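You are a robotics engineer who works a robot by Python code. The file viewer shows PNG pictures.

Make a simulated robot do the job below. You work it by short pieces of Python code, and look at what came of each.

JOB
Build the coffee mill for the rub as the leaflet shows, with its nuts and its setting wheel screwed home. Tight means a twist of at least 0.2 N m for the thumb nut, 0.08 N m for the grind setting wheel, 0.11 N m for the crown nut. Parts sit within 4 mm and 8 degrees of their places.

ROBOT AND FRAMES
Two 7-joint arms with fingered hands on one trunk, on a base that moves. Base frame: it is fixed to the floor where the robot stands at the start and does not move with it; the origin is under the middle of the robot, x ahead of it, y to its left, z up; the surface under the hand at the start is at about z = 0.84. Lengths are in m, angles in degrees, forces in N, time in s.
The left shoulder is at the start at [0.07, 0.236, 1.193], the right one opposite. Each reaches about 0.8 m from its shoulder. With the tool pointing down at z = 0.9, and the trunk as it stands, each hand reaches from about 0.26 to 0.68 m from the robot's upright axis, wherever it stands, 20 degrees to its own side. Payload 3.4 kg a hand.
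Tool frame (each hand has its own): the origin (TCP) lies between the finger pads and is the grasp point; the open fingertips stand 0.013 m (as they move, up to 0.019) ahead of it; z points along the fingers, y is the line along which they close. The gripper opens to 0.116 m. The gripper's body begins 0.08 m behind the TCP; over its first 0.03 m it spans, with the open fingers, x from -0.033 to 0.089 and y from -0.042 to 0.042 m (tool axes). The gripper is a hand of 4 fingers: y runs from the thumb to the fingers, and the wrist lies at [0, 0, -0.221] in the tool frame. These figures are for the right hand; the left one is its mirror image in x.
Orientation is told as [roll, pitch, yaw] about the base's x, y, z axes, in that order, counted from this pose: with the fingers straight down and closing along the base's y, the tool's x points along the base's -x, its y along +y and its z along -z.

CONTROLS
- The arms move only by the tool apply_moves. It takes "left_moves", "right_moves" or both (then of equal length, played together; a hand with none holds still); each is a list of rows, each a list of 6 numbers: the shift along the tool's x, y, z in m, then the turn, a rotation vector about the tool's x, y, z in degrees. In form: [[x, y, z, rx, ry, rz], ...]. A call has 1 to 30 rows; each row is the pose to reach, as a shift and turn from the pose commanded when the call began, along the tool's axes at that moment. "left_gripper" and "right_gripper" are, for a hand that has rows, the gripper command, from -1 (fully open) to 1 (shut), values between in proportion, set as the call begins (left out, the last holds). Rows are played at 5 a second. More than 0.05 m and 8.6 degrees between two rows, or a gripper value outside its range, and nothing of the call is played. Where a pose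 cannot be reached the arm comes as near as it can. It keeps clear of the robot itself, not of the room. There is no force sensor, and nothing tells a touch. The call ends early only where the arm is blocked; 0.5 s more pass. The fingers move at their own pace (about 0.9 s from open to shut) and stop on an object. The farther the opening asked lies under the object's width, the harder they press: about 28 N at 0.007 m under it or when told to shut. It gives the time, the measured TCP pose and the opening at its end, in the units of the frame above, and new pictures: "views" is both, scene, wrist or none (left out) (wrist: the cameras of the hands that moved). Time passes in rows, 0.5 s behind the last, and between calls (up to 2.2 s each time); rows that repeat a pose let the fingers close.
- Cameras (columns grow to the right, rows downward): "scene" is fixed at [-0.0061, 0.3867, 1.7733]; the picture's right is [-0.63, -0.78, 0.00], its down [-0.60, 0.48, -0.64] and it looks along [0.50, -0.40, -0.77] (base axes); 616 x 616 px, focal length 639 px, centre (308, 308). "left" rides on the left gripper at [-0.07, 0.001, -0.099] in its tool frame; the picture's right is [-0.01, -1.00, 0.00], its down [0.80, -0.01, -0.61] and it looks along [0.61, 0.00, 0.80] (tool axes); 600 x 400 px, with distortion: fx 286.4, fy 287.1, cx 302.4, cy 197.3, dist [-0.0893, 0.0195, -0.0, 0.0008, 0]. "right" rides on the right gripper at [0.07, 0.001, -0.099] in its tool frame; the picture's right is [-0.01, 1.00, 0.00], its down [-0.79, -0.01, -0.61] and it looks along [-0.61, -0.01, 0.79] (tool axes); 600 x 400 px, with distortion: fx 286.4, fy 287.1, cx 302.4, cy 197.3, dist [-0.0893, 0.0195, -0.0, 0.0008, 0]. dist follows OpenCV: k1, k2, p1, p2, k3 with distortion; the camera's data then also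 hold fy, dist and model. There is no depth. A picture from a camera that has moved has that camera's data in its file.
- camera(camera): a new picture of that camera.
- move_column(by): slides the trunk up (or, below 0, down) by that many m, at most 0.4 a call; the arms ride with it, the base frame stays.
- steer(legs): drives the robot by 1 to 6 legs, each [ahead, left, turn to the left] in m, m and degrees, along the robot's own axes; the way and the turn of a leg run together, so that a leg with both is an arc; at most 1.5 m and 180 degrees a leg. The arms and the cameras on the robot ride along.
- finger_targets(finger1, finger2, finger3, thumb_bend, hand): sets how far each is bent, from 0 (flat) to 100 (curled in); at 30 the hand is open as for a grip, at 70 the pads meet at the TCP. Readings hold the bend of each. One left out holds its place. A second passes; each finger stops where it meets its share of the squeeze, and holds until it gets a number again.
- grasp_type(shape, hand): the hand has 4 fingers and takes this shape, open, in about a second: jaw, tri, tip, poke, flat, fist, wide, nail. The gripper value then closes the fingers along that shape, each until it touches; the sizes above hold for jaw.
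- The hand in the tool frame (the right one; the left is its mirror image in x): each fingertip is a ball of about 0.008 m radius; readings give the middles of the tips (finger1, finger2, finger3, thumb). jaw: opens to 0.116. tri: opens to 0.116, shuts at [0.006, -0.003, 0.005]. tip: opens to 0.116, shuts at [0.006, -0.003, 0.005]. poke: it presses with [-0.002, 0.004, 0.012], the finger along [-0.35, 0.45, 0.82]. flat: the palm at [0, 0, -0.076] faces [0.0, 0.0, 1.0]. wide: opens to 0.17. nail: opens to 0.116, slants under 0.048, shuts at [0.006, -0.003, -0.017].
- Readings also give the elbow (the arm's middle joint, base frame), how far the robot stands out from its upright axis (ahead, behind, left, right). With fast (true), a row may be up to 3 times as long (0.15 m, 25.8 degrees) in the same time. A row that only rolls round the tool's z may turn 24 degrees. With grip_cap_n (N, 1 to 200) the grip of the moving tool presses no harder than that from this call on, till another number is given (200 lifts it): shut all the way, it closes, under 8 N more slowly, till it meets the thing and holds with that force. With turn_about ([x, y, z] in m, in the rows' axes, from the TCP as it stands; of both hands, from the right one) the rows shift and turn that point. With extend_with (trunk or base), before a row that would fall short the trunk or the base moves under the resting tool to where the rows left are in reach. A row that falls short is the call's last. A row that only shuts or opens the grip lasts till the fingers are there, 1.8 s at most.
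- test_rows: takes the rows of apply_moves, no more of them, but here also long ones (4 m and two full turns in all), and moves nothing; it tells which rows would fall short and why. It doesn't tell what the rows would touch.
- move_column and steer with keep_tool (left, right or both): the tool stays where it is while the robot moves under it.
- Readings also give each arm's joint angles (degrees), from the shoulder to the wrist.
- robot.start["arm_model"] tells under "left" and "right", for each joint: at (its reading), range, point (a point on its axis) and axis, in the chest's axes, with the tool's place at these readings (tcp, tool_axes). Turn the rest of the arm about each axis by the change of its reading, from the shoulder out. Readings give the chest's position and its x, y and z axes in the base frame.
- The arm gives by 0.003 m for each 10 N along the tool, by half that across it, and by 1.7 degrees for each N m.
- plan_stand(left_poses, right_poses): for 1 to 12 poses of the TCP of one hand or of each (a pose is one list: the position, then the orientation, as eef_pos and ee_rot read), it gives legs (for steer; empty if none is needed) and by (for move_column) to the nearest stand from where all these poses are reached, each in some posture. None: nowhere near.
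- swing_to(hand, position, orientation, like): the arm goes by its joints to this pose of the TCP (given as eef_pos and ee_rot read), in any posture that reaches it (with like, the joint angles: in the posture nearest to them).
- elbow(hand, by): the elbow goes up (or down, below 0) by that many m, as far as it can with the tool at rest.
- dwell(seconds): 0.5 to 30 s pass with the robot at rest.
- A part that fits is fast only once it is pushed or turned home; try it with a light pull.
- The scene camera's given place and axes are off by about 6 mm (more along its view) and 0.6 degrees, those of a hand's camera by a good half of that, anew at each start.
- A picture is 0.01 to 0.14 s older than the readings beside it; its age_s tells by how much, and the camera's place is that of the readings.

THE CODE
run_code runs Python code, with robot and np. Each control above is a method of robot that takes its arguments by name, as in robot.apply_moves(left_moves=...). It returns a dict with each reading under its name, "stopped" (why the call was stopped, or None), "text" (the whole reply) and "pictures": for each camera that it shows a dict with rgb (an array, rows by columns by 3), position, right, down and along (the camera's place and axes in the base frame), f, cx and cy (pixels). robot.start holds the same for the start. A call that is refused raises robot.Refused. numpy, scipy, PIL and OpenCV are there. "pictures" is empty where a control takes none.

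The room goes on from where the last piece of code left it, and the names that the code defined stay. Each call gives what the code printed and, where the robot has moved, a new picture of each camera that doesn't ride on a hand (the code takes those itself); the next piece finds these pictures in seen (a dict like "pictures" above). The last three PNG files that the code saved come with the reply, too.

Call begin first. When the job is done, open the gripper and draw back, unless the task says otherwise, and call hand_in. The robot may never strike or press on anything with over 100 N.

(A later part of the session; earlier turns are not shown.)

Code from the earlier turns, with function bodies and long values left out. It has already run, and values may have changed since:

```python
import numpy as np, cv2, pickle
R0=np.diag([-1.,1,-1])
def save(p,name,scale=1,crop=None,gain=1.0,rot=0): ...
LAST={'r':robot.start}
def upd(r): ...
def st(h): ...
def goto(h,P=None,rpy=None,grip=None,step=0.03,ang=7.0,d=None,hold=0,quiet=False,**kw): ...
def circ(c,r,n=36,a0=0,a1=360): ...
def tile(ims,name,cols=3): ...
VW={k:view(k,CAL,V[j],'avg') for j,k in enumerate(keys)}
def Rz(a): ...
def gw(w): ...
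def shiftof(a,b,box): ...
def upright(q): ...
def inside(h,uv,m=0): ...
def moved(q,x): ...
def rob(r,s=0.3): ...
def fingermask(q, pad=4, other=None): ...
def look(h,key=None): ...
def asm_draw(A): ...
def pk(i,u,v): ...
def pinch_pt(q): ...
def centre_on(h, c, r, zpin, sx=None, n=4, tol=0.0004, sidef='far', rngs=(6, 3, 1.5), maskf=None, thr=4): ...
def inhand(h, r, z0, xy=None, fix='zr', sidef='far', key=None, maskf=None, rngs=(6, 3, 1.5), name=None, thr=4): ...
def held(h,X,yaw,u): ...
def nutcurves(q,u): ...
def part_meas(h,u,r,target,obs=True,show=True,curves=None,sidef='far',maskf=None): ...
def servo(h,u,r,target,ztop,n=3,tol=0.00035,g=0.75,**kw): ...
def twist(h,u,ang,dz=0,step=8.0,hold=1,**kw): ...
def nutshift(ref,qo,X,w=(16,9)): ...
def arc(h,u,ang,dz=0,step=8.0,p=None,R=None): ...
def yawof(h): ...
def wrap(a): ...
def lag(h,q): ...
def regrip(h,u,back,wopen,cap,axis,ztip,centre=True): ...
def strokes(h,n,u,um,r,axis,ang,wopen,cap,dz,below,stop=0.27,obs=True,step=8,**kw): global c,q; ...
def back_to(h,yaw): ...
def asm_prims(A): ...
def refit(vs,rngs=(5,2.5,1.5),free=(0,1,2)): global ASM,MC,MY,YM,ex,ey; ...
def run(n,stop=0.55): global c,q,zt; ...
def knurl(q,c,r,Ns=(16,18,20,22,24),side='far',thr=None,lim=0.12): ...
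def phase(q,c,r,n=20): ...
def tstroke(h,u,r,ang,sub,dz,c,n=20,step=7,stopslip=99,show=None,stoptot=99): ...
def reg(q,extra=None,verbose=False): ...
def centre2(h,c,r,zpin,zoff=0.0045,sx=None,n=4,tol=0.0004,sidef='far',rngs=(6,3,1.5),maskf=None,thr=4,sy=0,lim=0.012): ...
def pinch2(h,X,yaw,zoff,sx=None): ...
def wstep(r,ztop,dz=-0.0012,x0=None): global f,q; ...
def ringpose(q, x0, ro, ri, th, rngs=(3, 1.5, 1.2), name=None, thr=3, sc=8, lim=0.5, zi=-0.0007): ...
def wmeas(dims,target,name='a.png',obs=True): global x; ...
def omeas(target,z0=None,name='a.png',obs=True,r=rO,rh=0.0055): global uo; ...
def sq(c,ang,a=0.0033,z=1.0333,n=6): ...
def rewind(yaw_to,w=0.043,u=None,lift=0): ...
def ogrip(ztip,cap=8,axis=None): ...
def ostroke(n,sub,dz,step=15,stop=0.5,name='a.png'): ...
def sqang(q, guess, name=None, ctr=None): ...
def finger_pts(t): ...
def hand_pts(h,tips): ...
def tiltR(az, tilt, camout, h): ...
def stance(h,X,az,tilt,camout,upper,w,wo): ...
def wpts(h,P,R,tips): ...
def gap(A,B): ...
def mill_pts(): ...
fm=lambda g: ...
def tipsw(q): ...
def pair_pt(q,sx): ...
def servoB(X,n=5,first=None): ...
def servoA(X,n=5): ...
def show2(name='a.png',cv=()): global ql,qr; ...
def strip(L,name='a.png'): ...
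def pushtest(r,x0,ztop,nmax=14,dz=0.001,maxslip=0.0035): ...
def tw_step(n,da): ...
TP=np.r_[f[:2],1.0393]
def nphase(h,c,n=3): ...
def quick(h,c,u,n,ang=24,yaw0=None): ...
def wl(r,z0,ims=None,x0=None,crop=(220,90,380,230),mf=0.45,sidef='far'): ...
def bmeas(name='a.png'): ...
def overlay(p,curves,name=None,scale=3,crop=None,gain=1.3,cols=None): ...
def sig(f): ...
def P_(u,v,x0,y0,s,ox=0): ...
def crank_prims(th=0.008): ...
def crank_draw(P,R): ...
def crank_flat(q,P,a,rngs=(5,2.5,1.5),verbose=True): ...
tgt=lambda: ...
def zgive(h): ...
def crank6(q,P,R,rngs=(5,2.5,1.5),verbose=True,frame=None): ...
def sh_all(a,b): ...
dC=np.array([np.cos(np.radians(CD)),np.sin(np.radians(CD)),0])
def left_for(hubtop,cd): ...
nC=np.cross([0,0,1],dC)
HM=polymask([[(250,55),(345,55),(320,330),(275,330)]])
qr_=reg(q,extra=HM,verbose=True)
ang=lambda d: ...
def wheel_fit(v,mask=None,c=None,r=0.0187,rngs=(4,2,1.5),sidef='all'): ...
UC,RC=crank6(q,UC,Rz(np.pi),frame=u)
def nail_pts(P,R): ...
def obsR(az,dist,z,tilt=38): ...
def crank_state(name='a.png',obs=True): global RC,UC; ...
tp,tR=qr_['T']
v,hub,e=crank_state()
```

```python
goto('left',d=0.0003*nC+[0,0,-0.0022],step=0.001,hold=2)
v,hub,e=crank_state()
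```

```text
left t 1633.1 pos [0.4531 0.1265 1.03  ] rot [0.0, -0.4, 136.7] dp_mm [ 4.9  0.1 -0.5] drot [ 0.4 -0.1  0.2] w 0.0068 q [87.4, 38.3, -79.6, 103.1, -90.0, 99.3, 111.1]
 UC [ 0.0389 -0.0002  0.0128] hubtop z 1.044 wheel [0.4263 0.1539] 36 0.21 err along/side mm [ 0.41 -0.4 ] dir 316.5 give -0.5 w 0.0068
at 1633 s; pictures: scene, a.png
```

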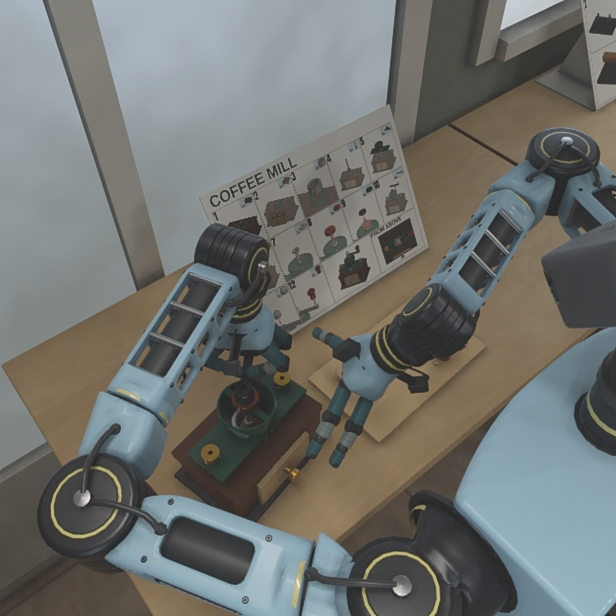

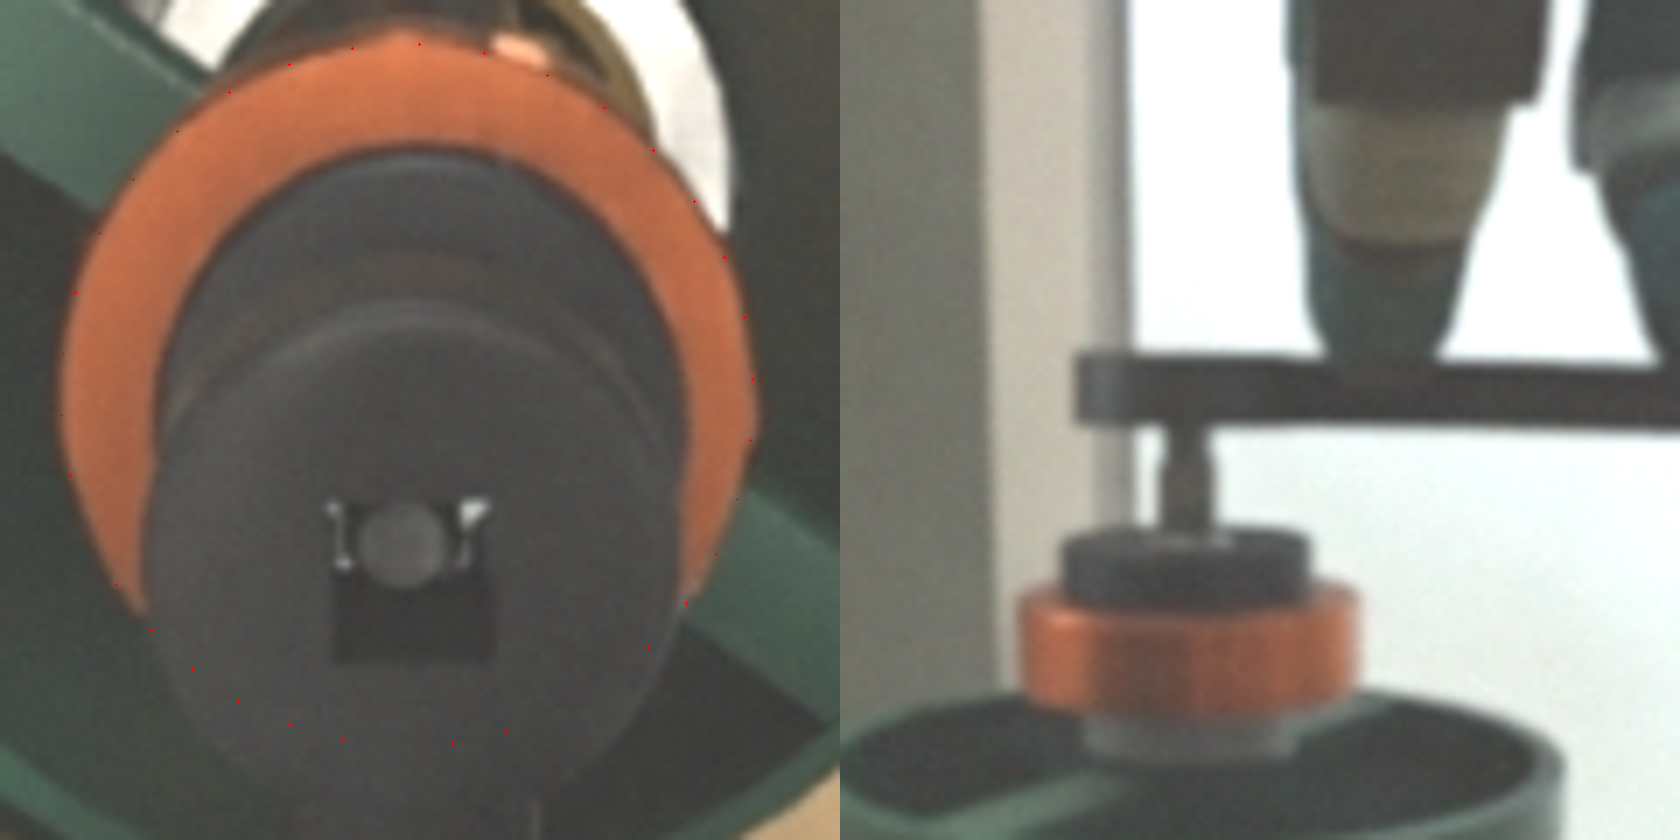

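```python
goto('left',d=0.0003*dC-0.00015*nC+[0,0,-0.0022],step=0.001,hold=2,quiet=True)
v,hub,e=crank_state('a.png')
goto('left',d=0.6*e+[0,0,-0.0022],step=0.001,hold=2,quiet=True)
v,hub,e=crank_state('b.png')
```

```text
UC [ 0.0386 -0.0002  0.0127] hubtop z 1.0424 wheel [0.4263 0.1539] 37 0.16 err along/side mm [-0.34  0.25] dir 316.5 give 2.0 w 0.0068
 UC [0.0368 0.0002 0.0105] hubtop z 1.0377 wheel [0.4264 0.1539] 40 0.2 err along/side mm [-2.29  0.48] dir 316.7 give 1.1 w 0.0068
at 1635 s; pictures: scene, a.png, b.png
```

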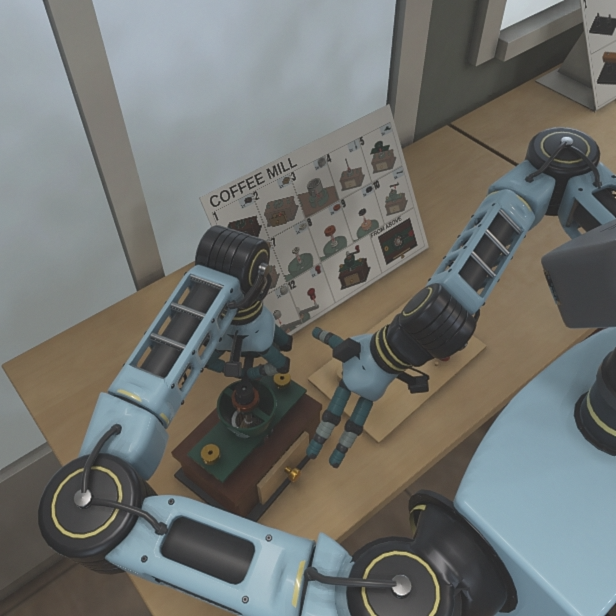

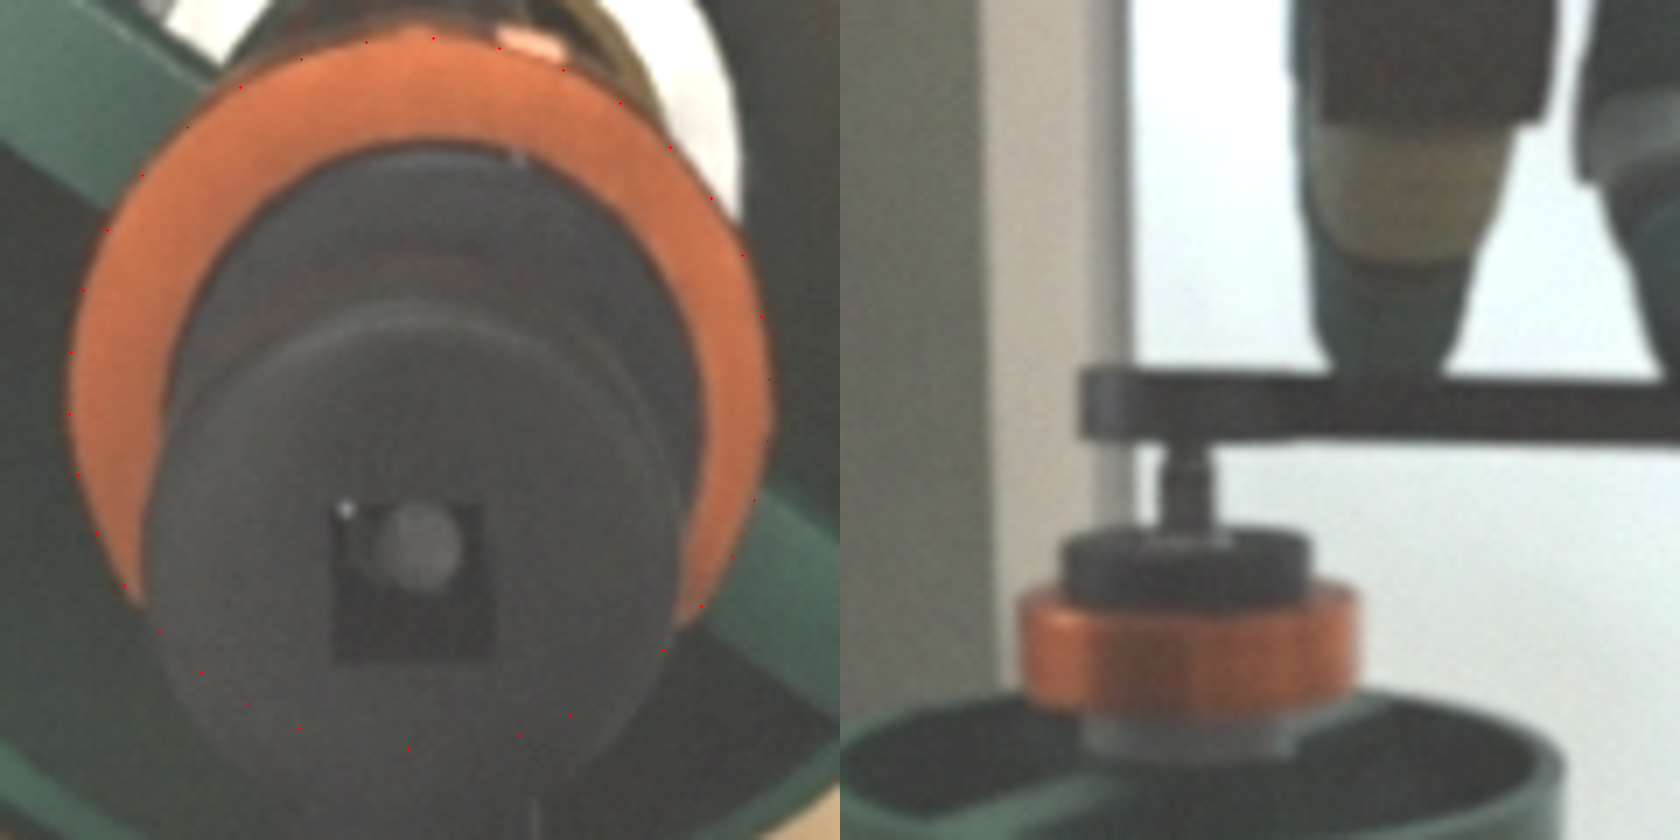

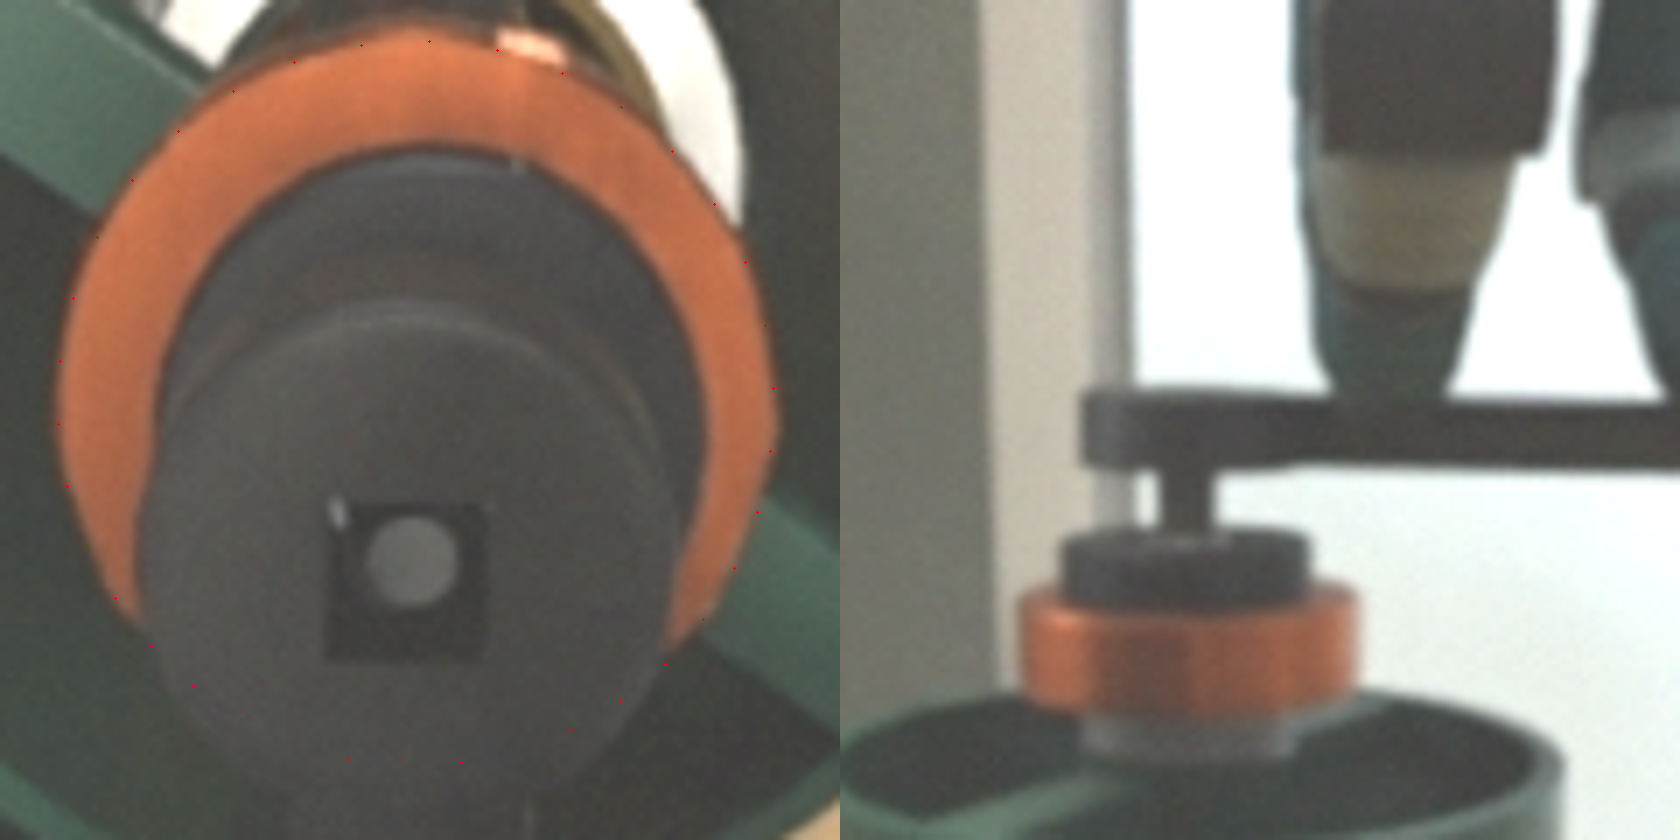

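```python
UC=np.array([0.0388,-0.0002,0.0128])
def crank_state(name='a.png',obs=True):
    q=look('left','ckl'); s_=shiftof(VW['ck16'],q,(282,88,316,128))
    v=reg(q,extra=HM); w,n,m=wheel_fit(v,HM|fingermask(q),rngs=(5,2.5,1.5))
    tp,tR=v['T']; hub=tp+tR@R0@UC; e=w-hub[:2]
    print(' shift',np.round(s_,2),'hubtop z',round(hub[2],4),'wheel',w,n,round(m,2),'err along/side mm',np.round([e@dC[:2]*1000,e@nC[:2]*1000],2),'give',round(zgive('left'),1),'w',LAST['r']['left_grip_width'])
    ims=[overlay(v,[circ([w[0],w[1],1.0185],0.0187)[0]],None,7,crop=(240,25,360,145),gain=1.7)]
    if obs:
        o=look('right','ckr'); ims.append(overlay(o,[],None,7,crop=(235,190,355,310),gain=1.9).rotate(180))
    tile(ims,name,2)
    return v,hub,np.r_[e,0]
goto('left',d=-0.0003*dC+0.0001*nC+[0,0,-0.0025],step=0.001,hold=2,quiet=True)
v,hub,e=crank_state('a.png')
```

```text
Traceback (most recent call last):
  File "code215", line 13, in <module>
    v,hub,e=crank_state('a.png')
            ~~~~~~~~~~~^^^^^^^^^
  File "code215", line 6, in crank_state
    print(' shift',np.round(s_,2),'hubtop z',round(hub[2],4),'wheel',w,n,round(m,2),'err along/side mm',np.round([e@dC[:2]*1000,e@nC[:2]*1000],2),'give',round(zgive('left'),1),'w',LAST['r']['left_grip_width'])
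                   ~~~~~~~~^^^^^^
TypeError: unsupported operand type(s) for *: 'NoneType' and 'float'
at 1637 s; pictures: scene
```

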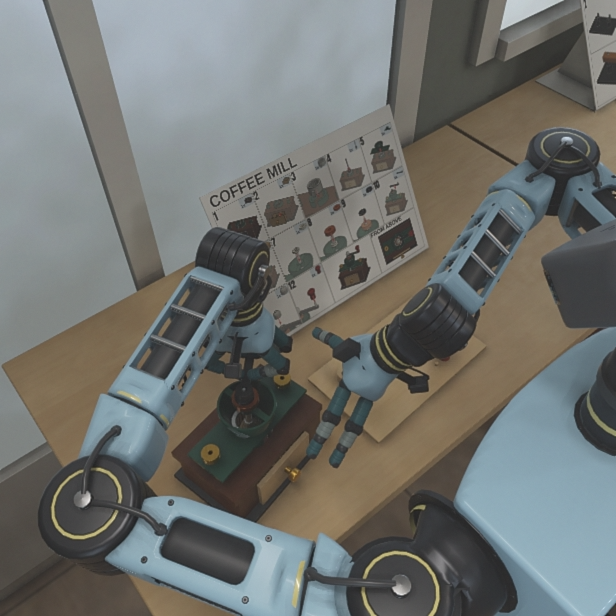

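```python
def crank_state(name='a.png',obs=True):
    q=look('left','ckl')
    v=reg(q,extra=HM); w,n,m=wheel_fit(v,HM|fingermask(q),rngs=(5,2.5,1.5))
    tp,tR=v['T']; hub=tp+tR@R0@UC; e=w-hub[:2]
    print(' hubtop z',round(hub[2],4),'wheel',w,n,round(m,2),'err along/side mm',np.round([e@dC[:2]*1000,e@nC[:2]*1000],2),'give',round(zgive('left'),1),'w',LAST['r']['left_grip_width'])
    ims=[overlay(v,[circ([w[0],w[1],1.0185],0.0187)[0]],None,7,crop=(240,25,360,145),gain=1.7)]
    if obs:
        o=look('right','ckr'); ims.append(overlay(o,[],None,7,crop=(235,190,355,310),gain=1.9).rotate(180))
    tile(ims,name,2)
    return v,hub,np.r_[e,0]
v,hub,e=crank_state('a.png')
```

```text
hubtop z 1.0382 wheel [0.4263 0.1541] 41 0.16 err along/side mm [0.37 0.13] give 1.4 w 0.007
at 1637 s; pictures: a.png
```

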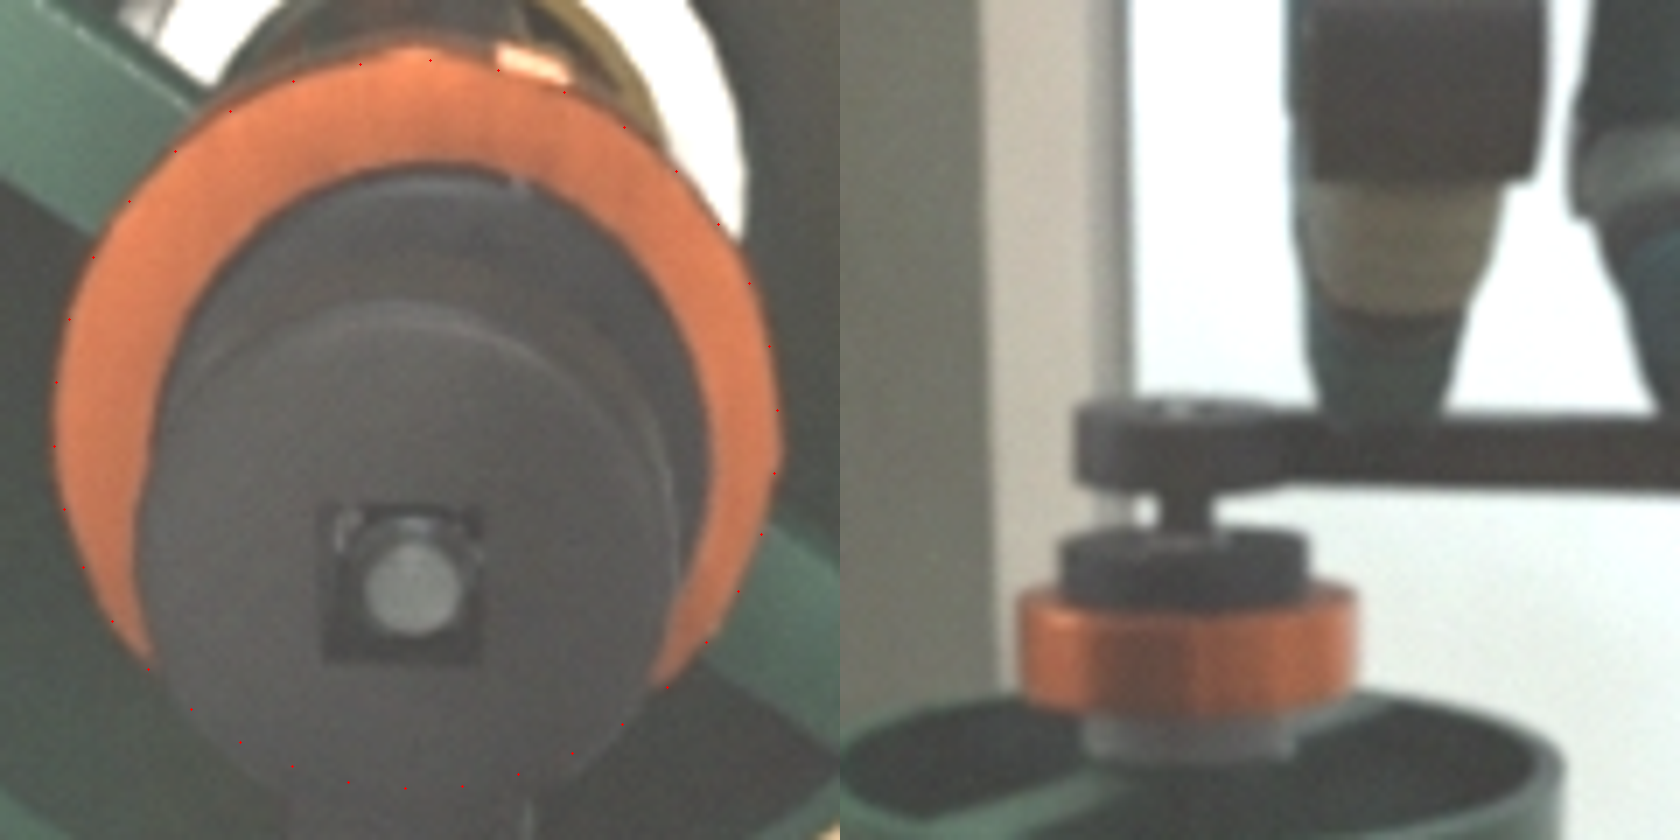

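```python
goto('left',d=0.0002*nC+[0,0,-0.003],step=0.001,hold=2,quiet=True)
v,hub,e=crank_state('a.png')
if zgive('left')<2.6:
    goto('left',d=0.4*e+[0,0,-0.0028],step=0.001,hold=2,quiet=True)
    v,hub,e=crank_state('b.png')
```

```text
hubtop z 1.0343 wheel [0.4262 0.1547] 42 0.21 err along/side mm [-0.02 -0.41] give 0.3 w 0.0069
 hubtop z 1.0322 wheel [0.4262 0.1547] 42 0.28 err along/side mm [ 0.16 -0.25] give 0.6 w 0.0069
at 1640 s; pictures: scene, a.png, b.png
```

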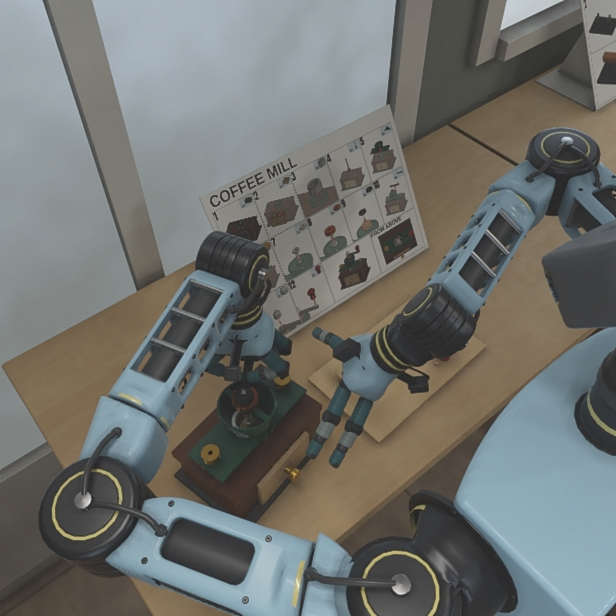

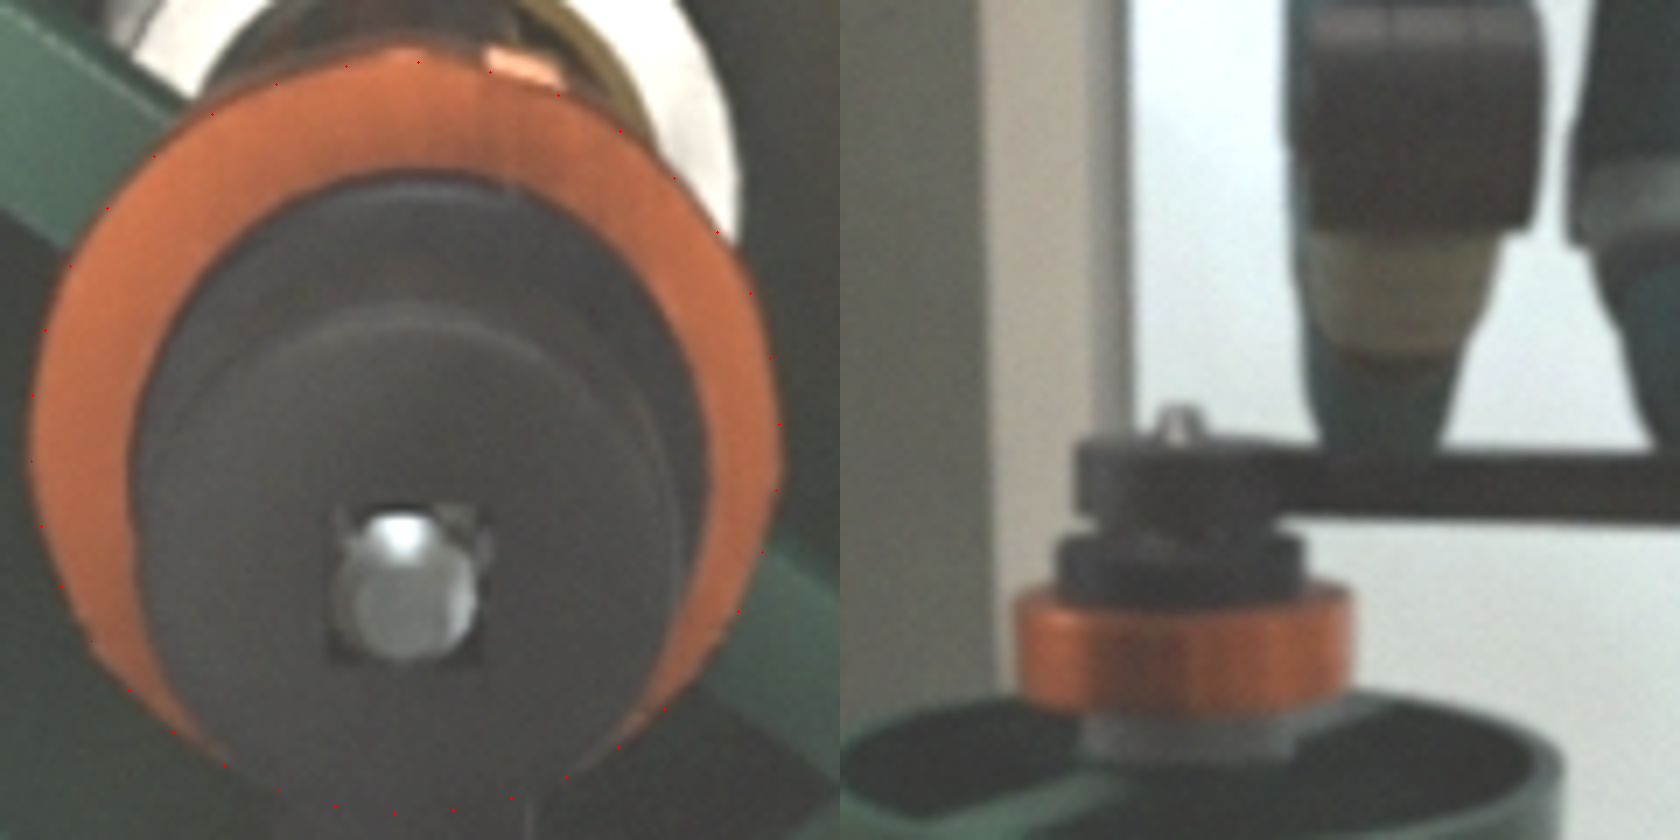

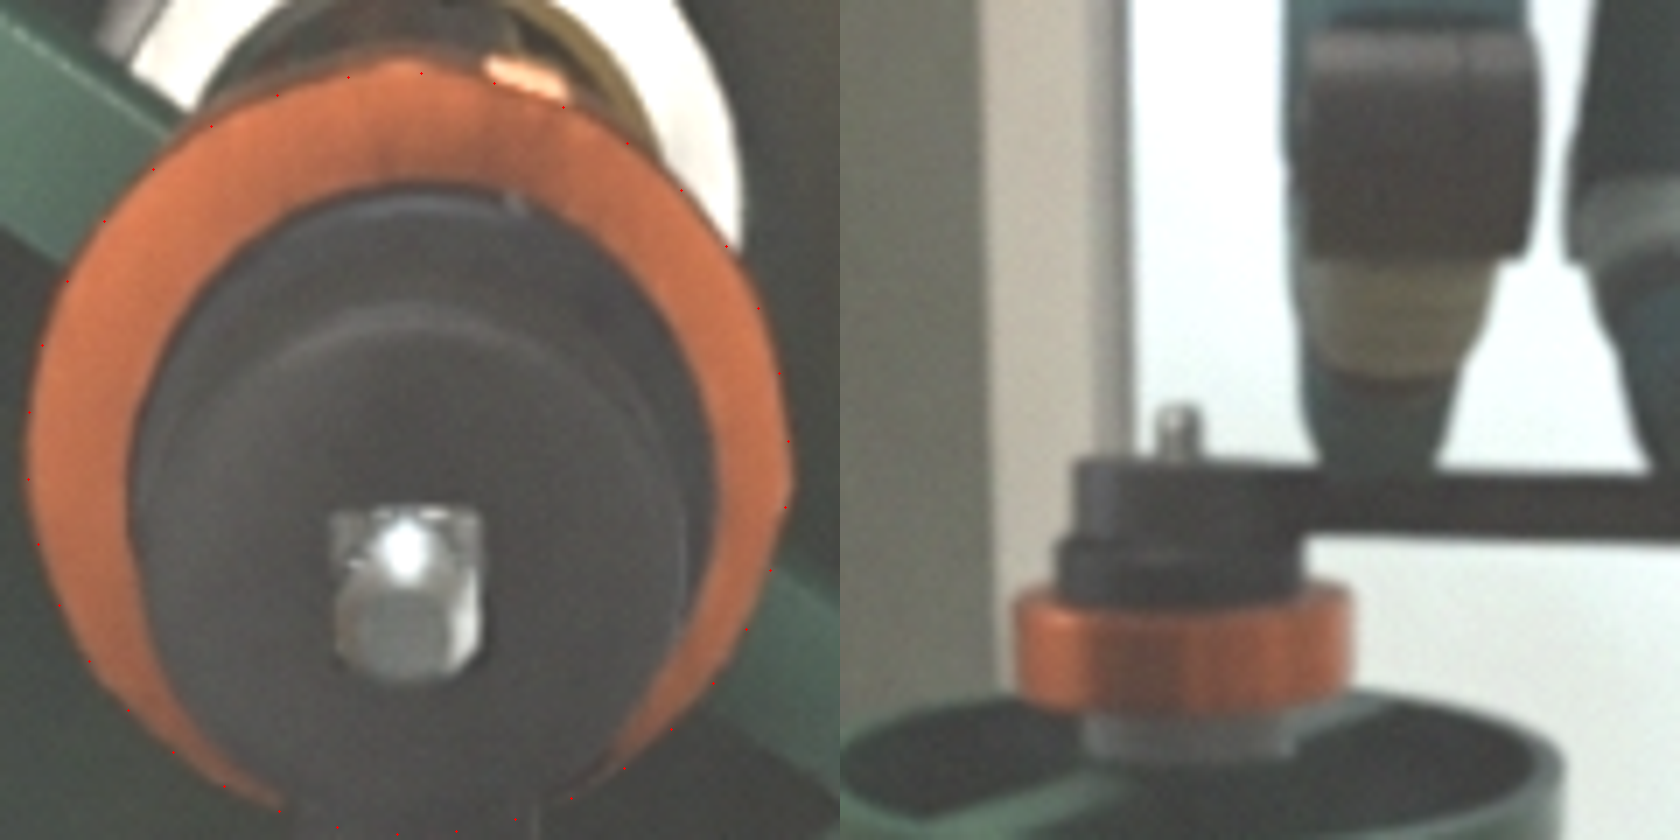

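```python
goto('left',d=[0,0,-0.0016],step=0.001,hold=3,quiet=True)
v,hub,e=crank_state('a.png'); st('left')
goto('left',d=[0,0,0.0013],step=0.001,hold=2,quiet=True)
v,hub,e=crank_state('b.png'); st('left')
```

```text
hubtop z 1.0317 wheel [0.4262 0.1536] 42 0.2 err along/side mm [ 0.09 -0.26] give 2.5 w 0.0076
left t 1640.8 pos [0.4533 0.1271 1.0187] rot [0.1, -0.6, 136.6] dp_mm [5.1 0.5 2.5] drot [0.5 0.1 0.1] w 0.0076 q [86.2, 38.3, -80.4, 103.1, -91.3, 98.2, 111.1]
 hubtop z 1.032 wheel [0.4259 0.1538] 41 0.2 err along/side mm [ 0.11 -0.21] give 1.6 w 0.0071
left t 1641.9 pos [0.453  0.1273 1.0191] rot [0.1, -0.5, 136.6] dp_mm [4.8 0.7 1.6] drot [0.4 0.  0.1] w 0.0071 q [86.2, 38.4, -80.3, 103.4, -91.2, 98.2, 111.1]
at 1642 s; pictures: scene, a.png, b.png
```

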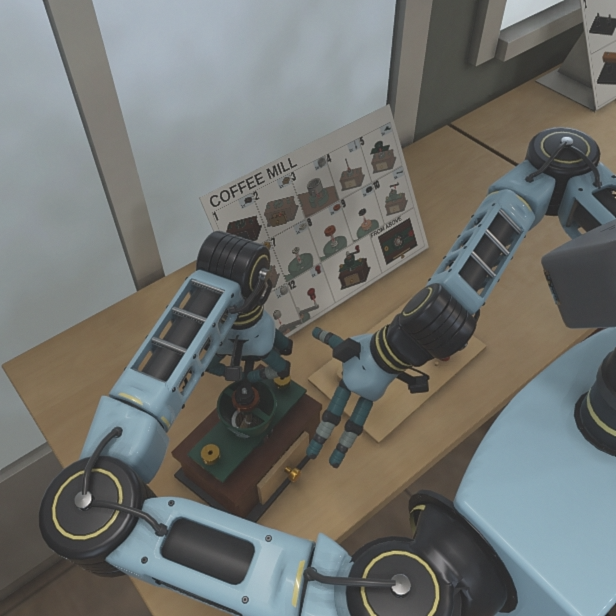

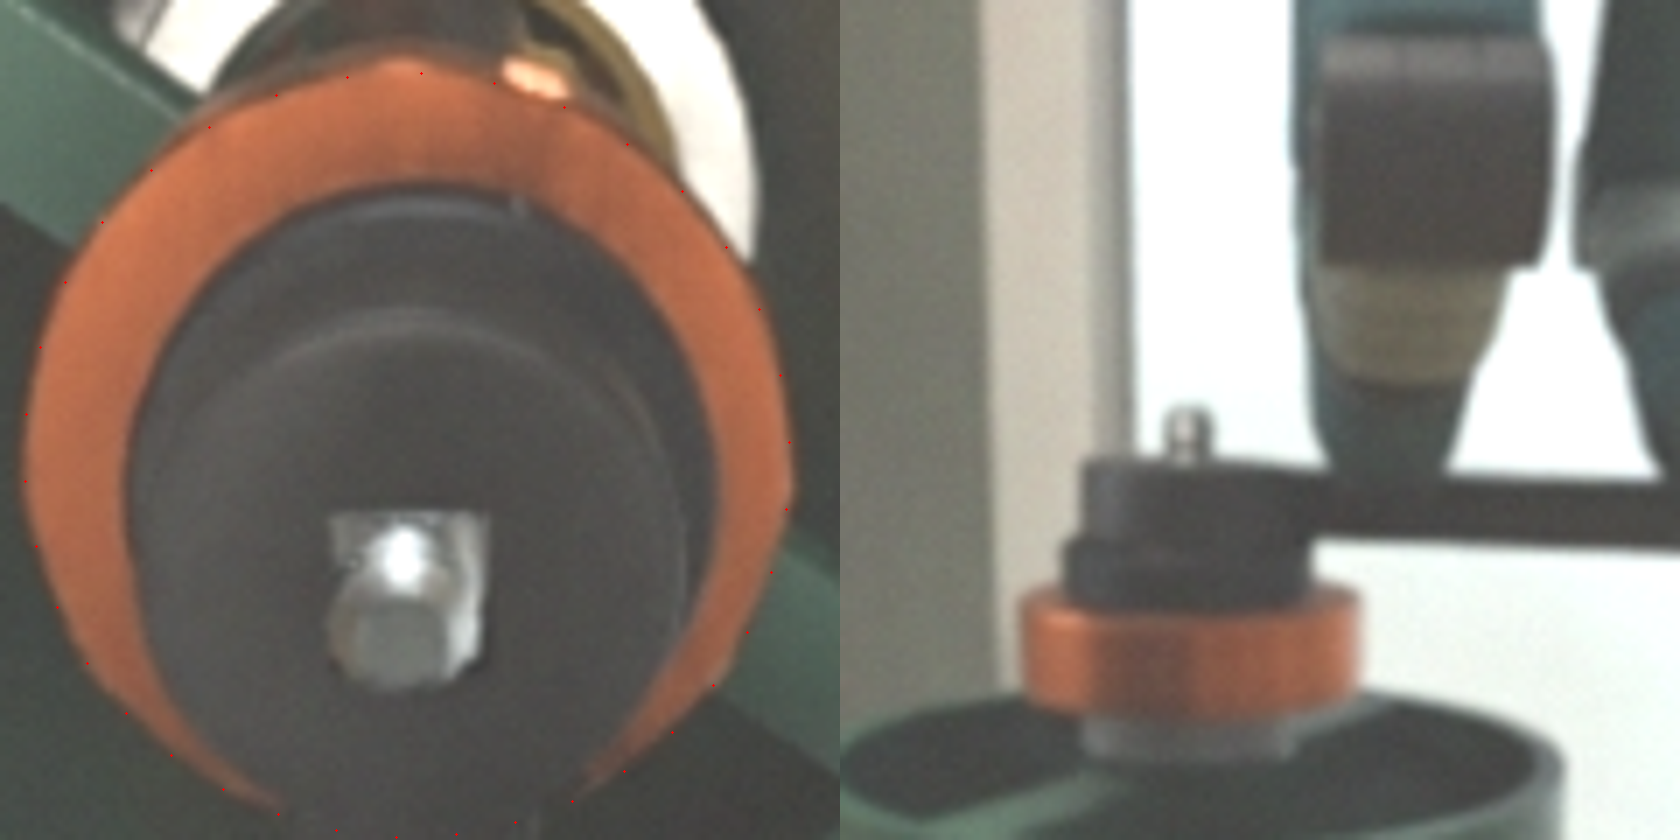

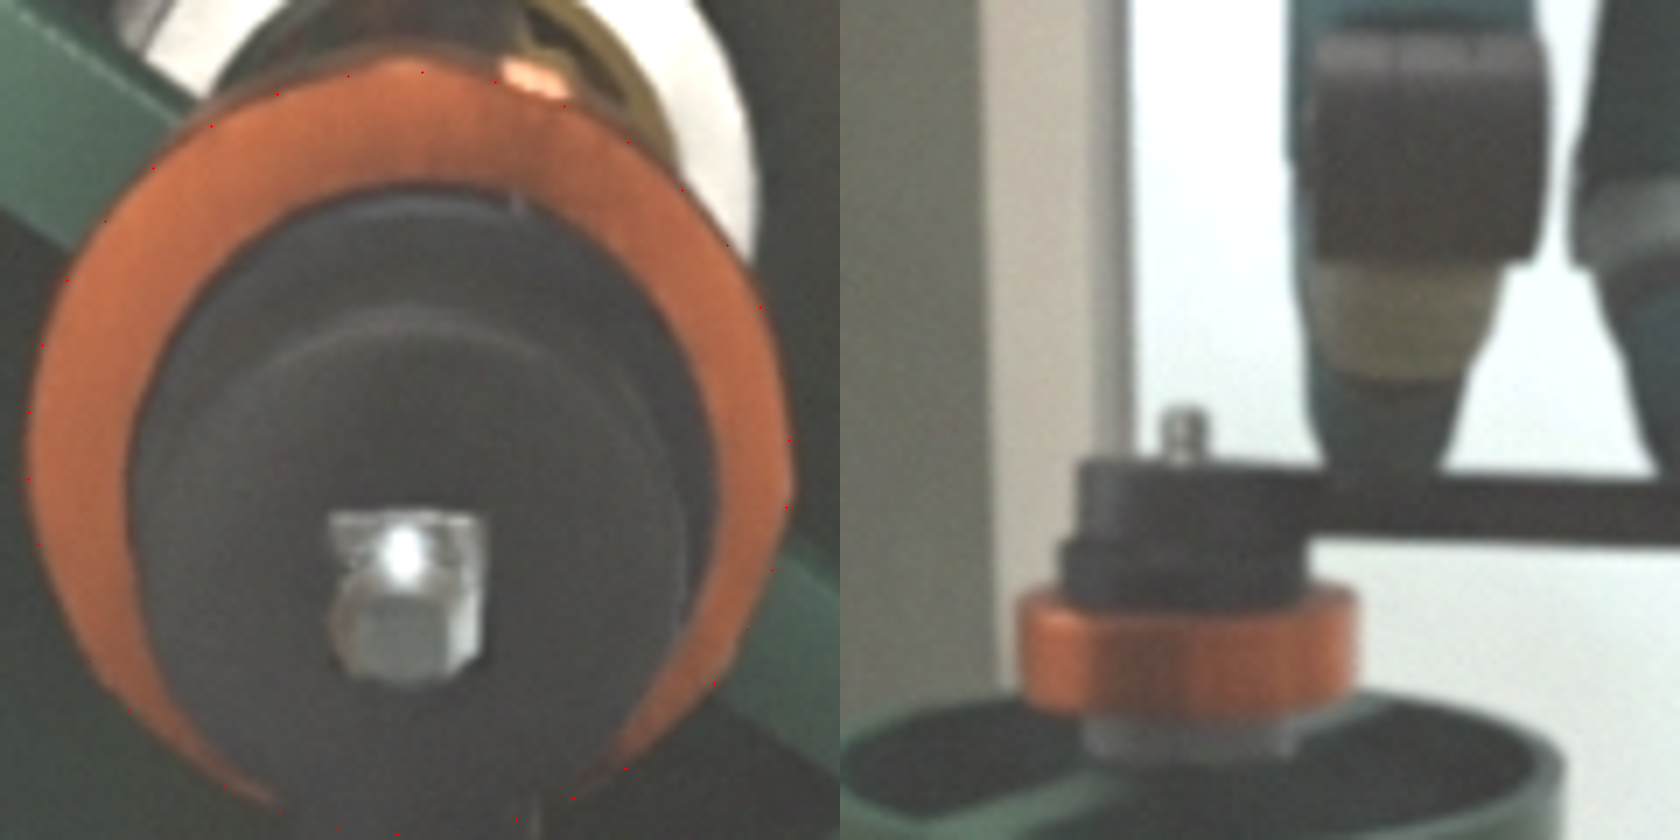

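```python
goto('left',grip=gw(0.024),hold=5); 
v,hub,e=crank_state('a.png')
o=VW['ckr']; overlay(o,[],None,6,crop=(160,150,380,320),gain=1.8).rotate(180).save('b.png')
```

```text
left t 1643.9 pos [0.4535 0.127  1.0185] rot [0.0, -0.4, 136.6] dp_mm [5.3 0.4 1. ] drot [ 0.4 -0.1  0.1] w 0.0242 q [86.1, 38.4, -80.4, 103.3, -91.3, 98.1, 111.1]
 hubtop z 1.0314 wheel [0.4263 0.1538] 45 0.22 err along/side mm [-0.1   0.05] give 1.0 w 0.0242
at 1644 s; pictures: scene, a.png, b.png
```

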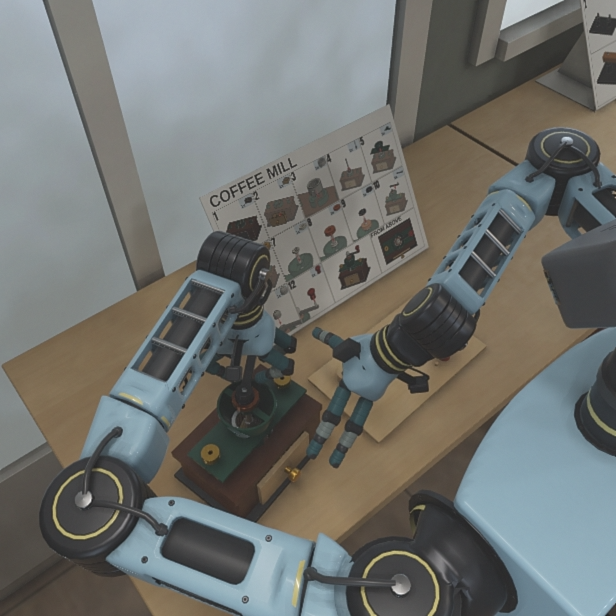

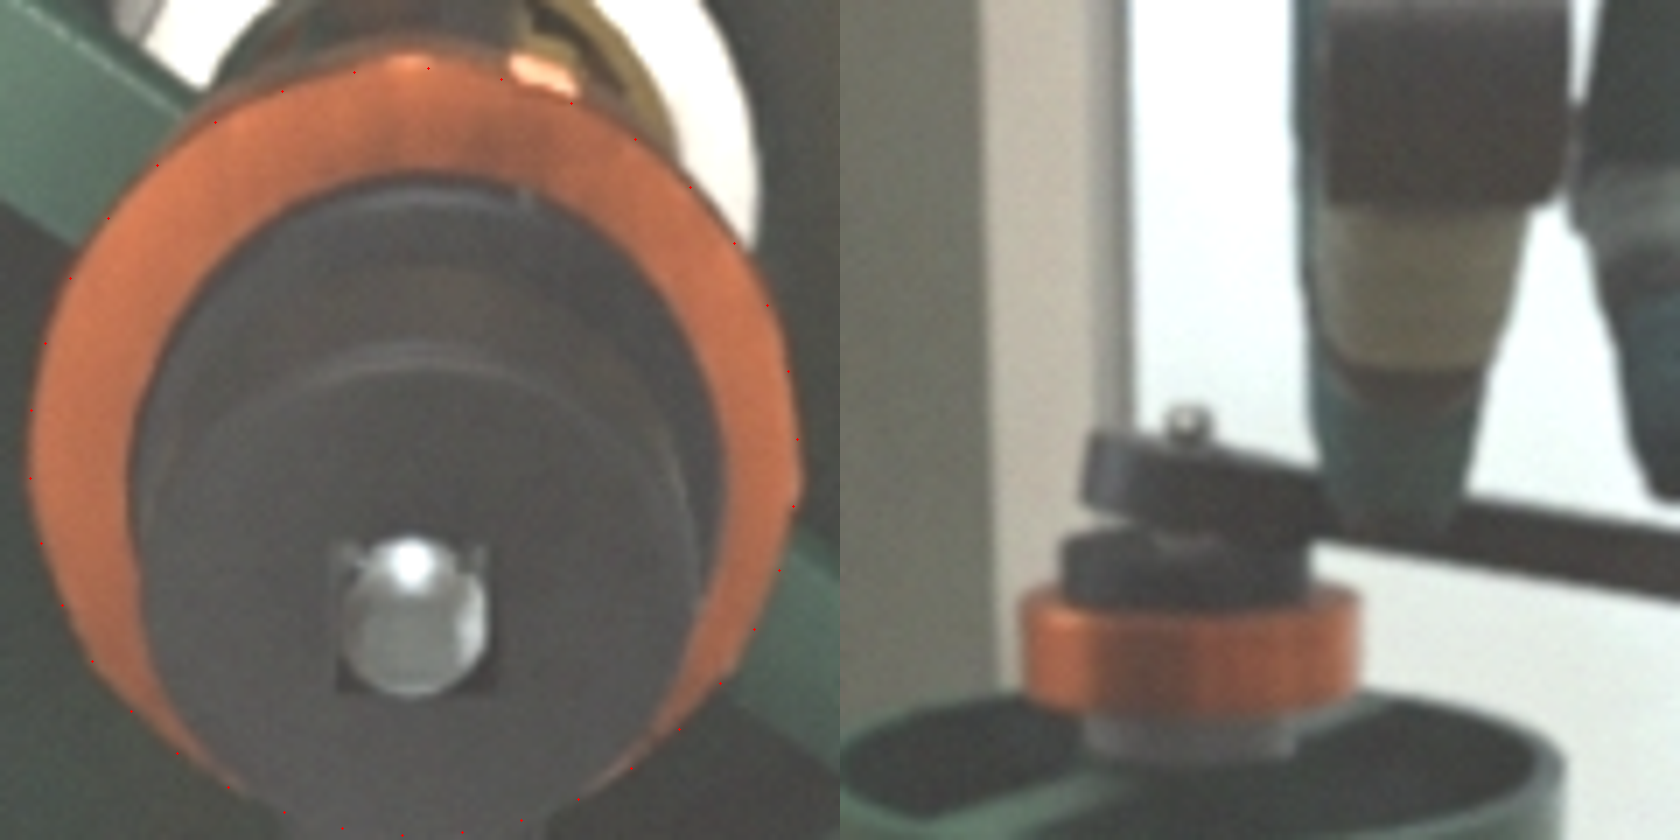

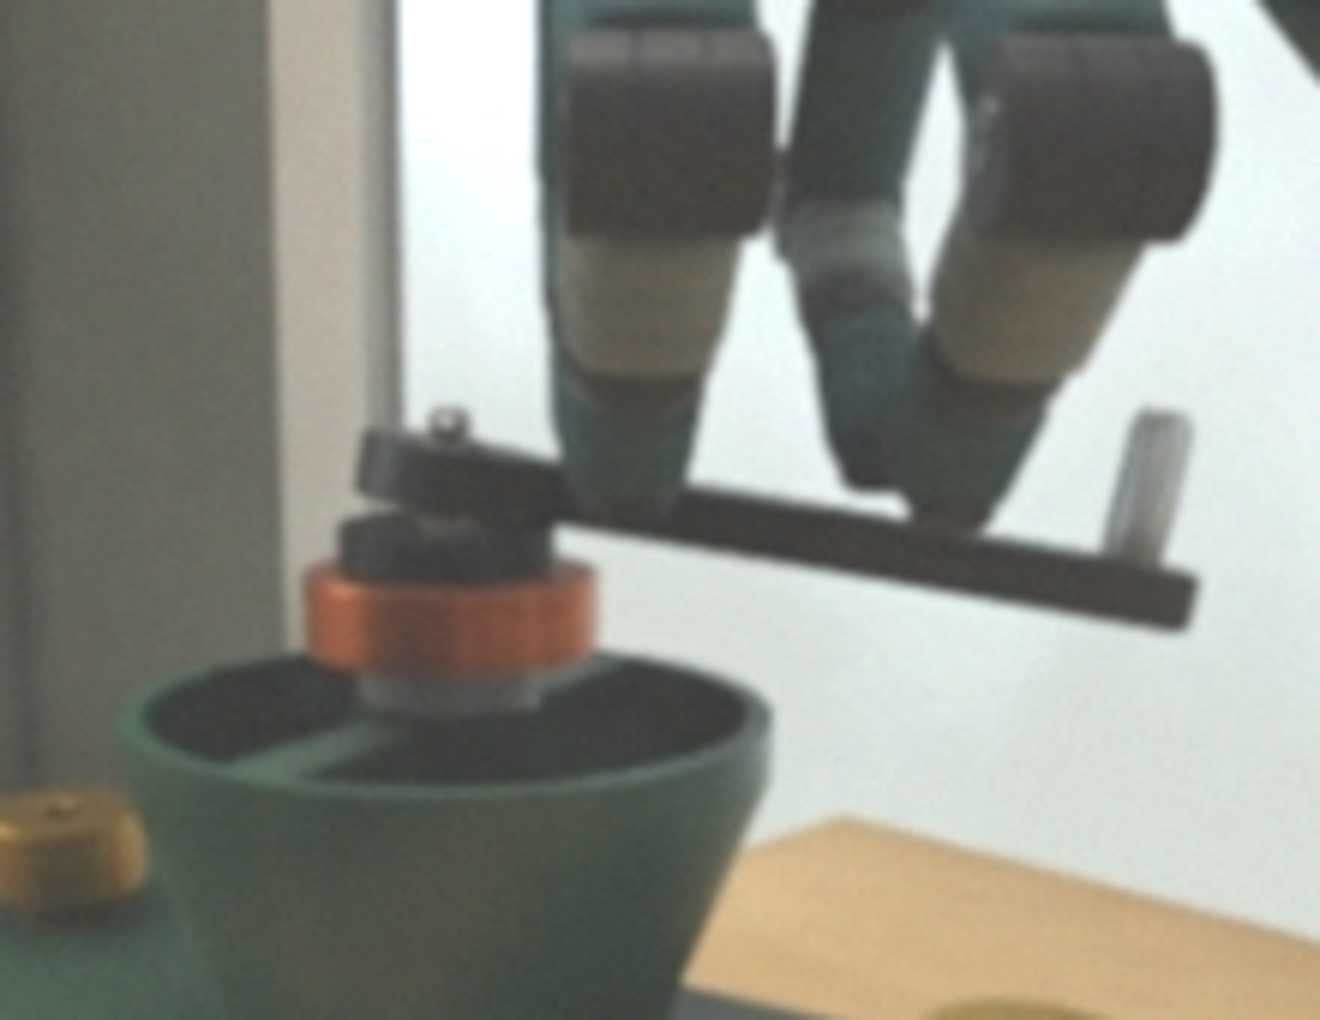

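```python
o0=VW['ckr']
upd(robot.dwell(seconds=8)); o1=look('right','ckr2')
print(shiftof(o0,o1,(175,205,215,262)))
goto('left',d=[0,0,0.06],step=0.012,hold=1)
o2=look('right','ckr3'); q=look('left','ck20')
tile([overlay(v,[],None,4,crop=(160,150,380,320),gain=1.8).rotate(180) for v in (o1,o2)],'a.png',2)
save(q,'b.png',2.5,gain=1.4)
```

```text
[-0.043  0.018  1.   ]
left t 1653.6 pos [0.4542 0.1267 1.0791] rot [0.0, -0.4, 136.6] dp_mm [6.  0.1 1.6] drot [ 0.4 -0.1  0.1] w 0.0241 q [92.0, 37.0, -77.2, 100.9, -85.7, 103.8, 111.2]
at 1654 s; pictures: scene, a.png, b.png
```

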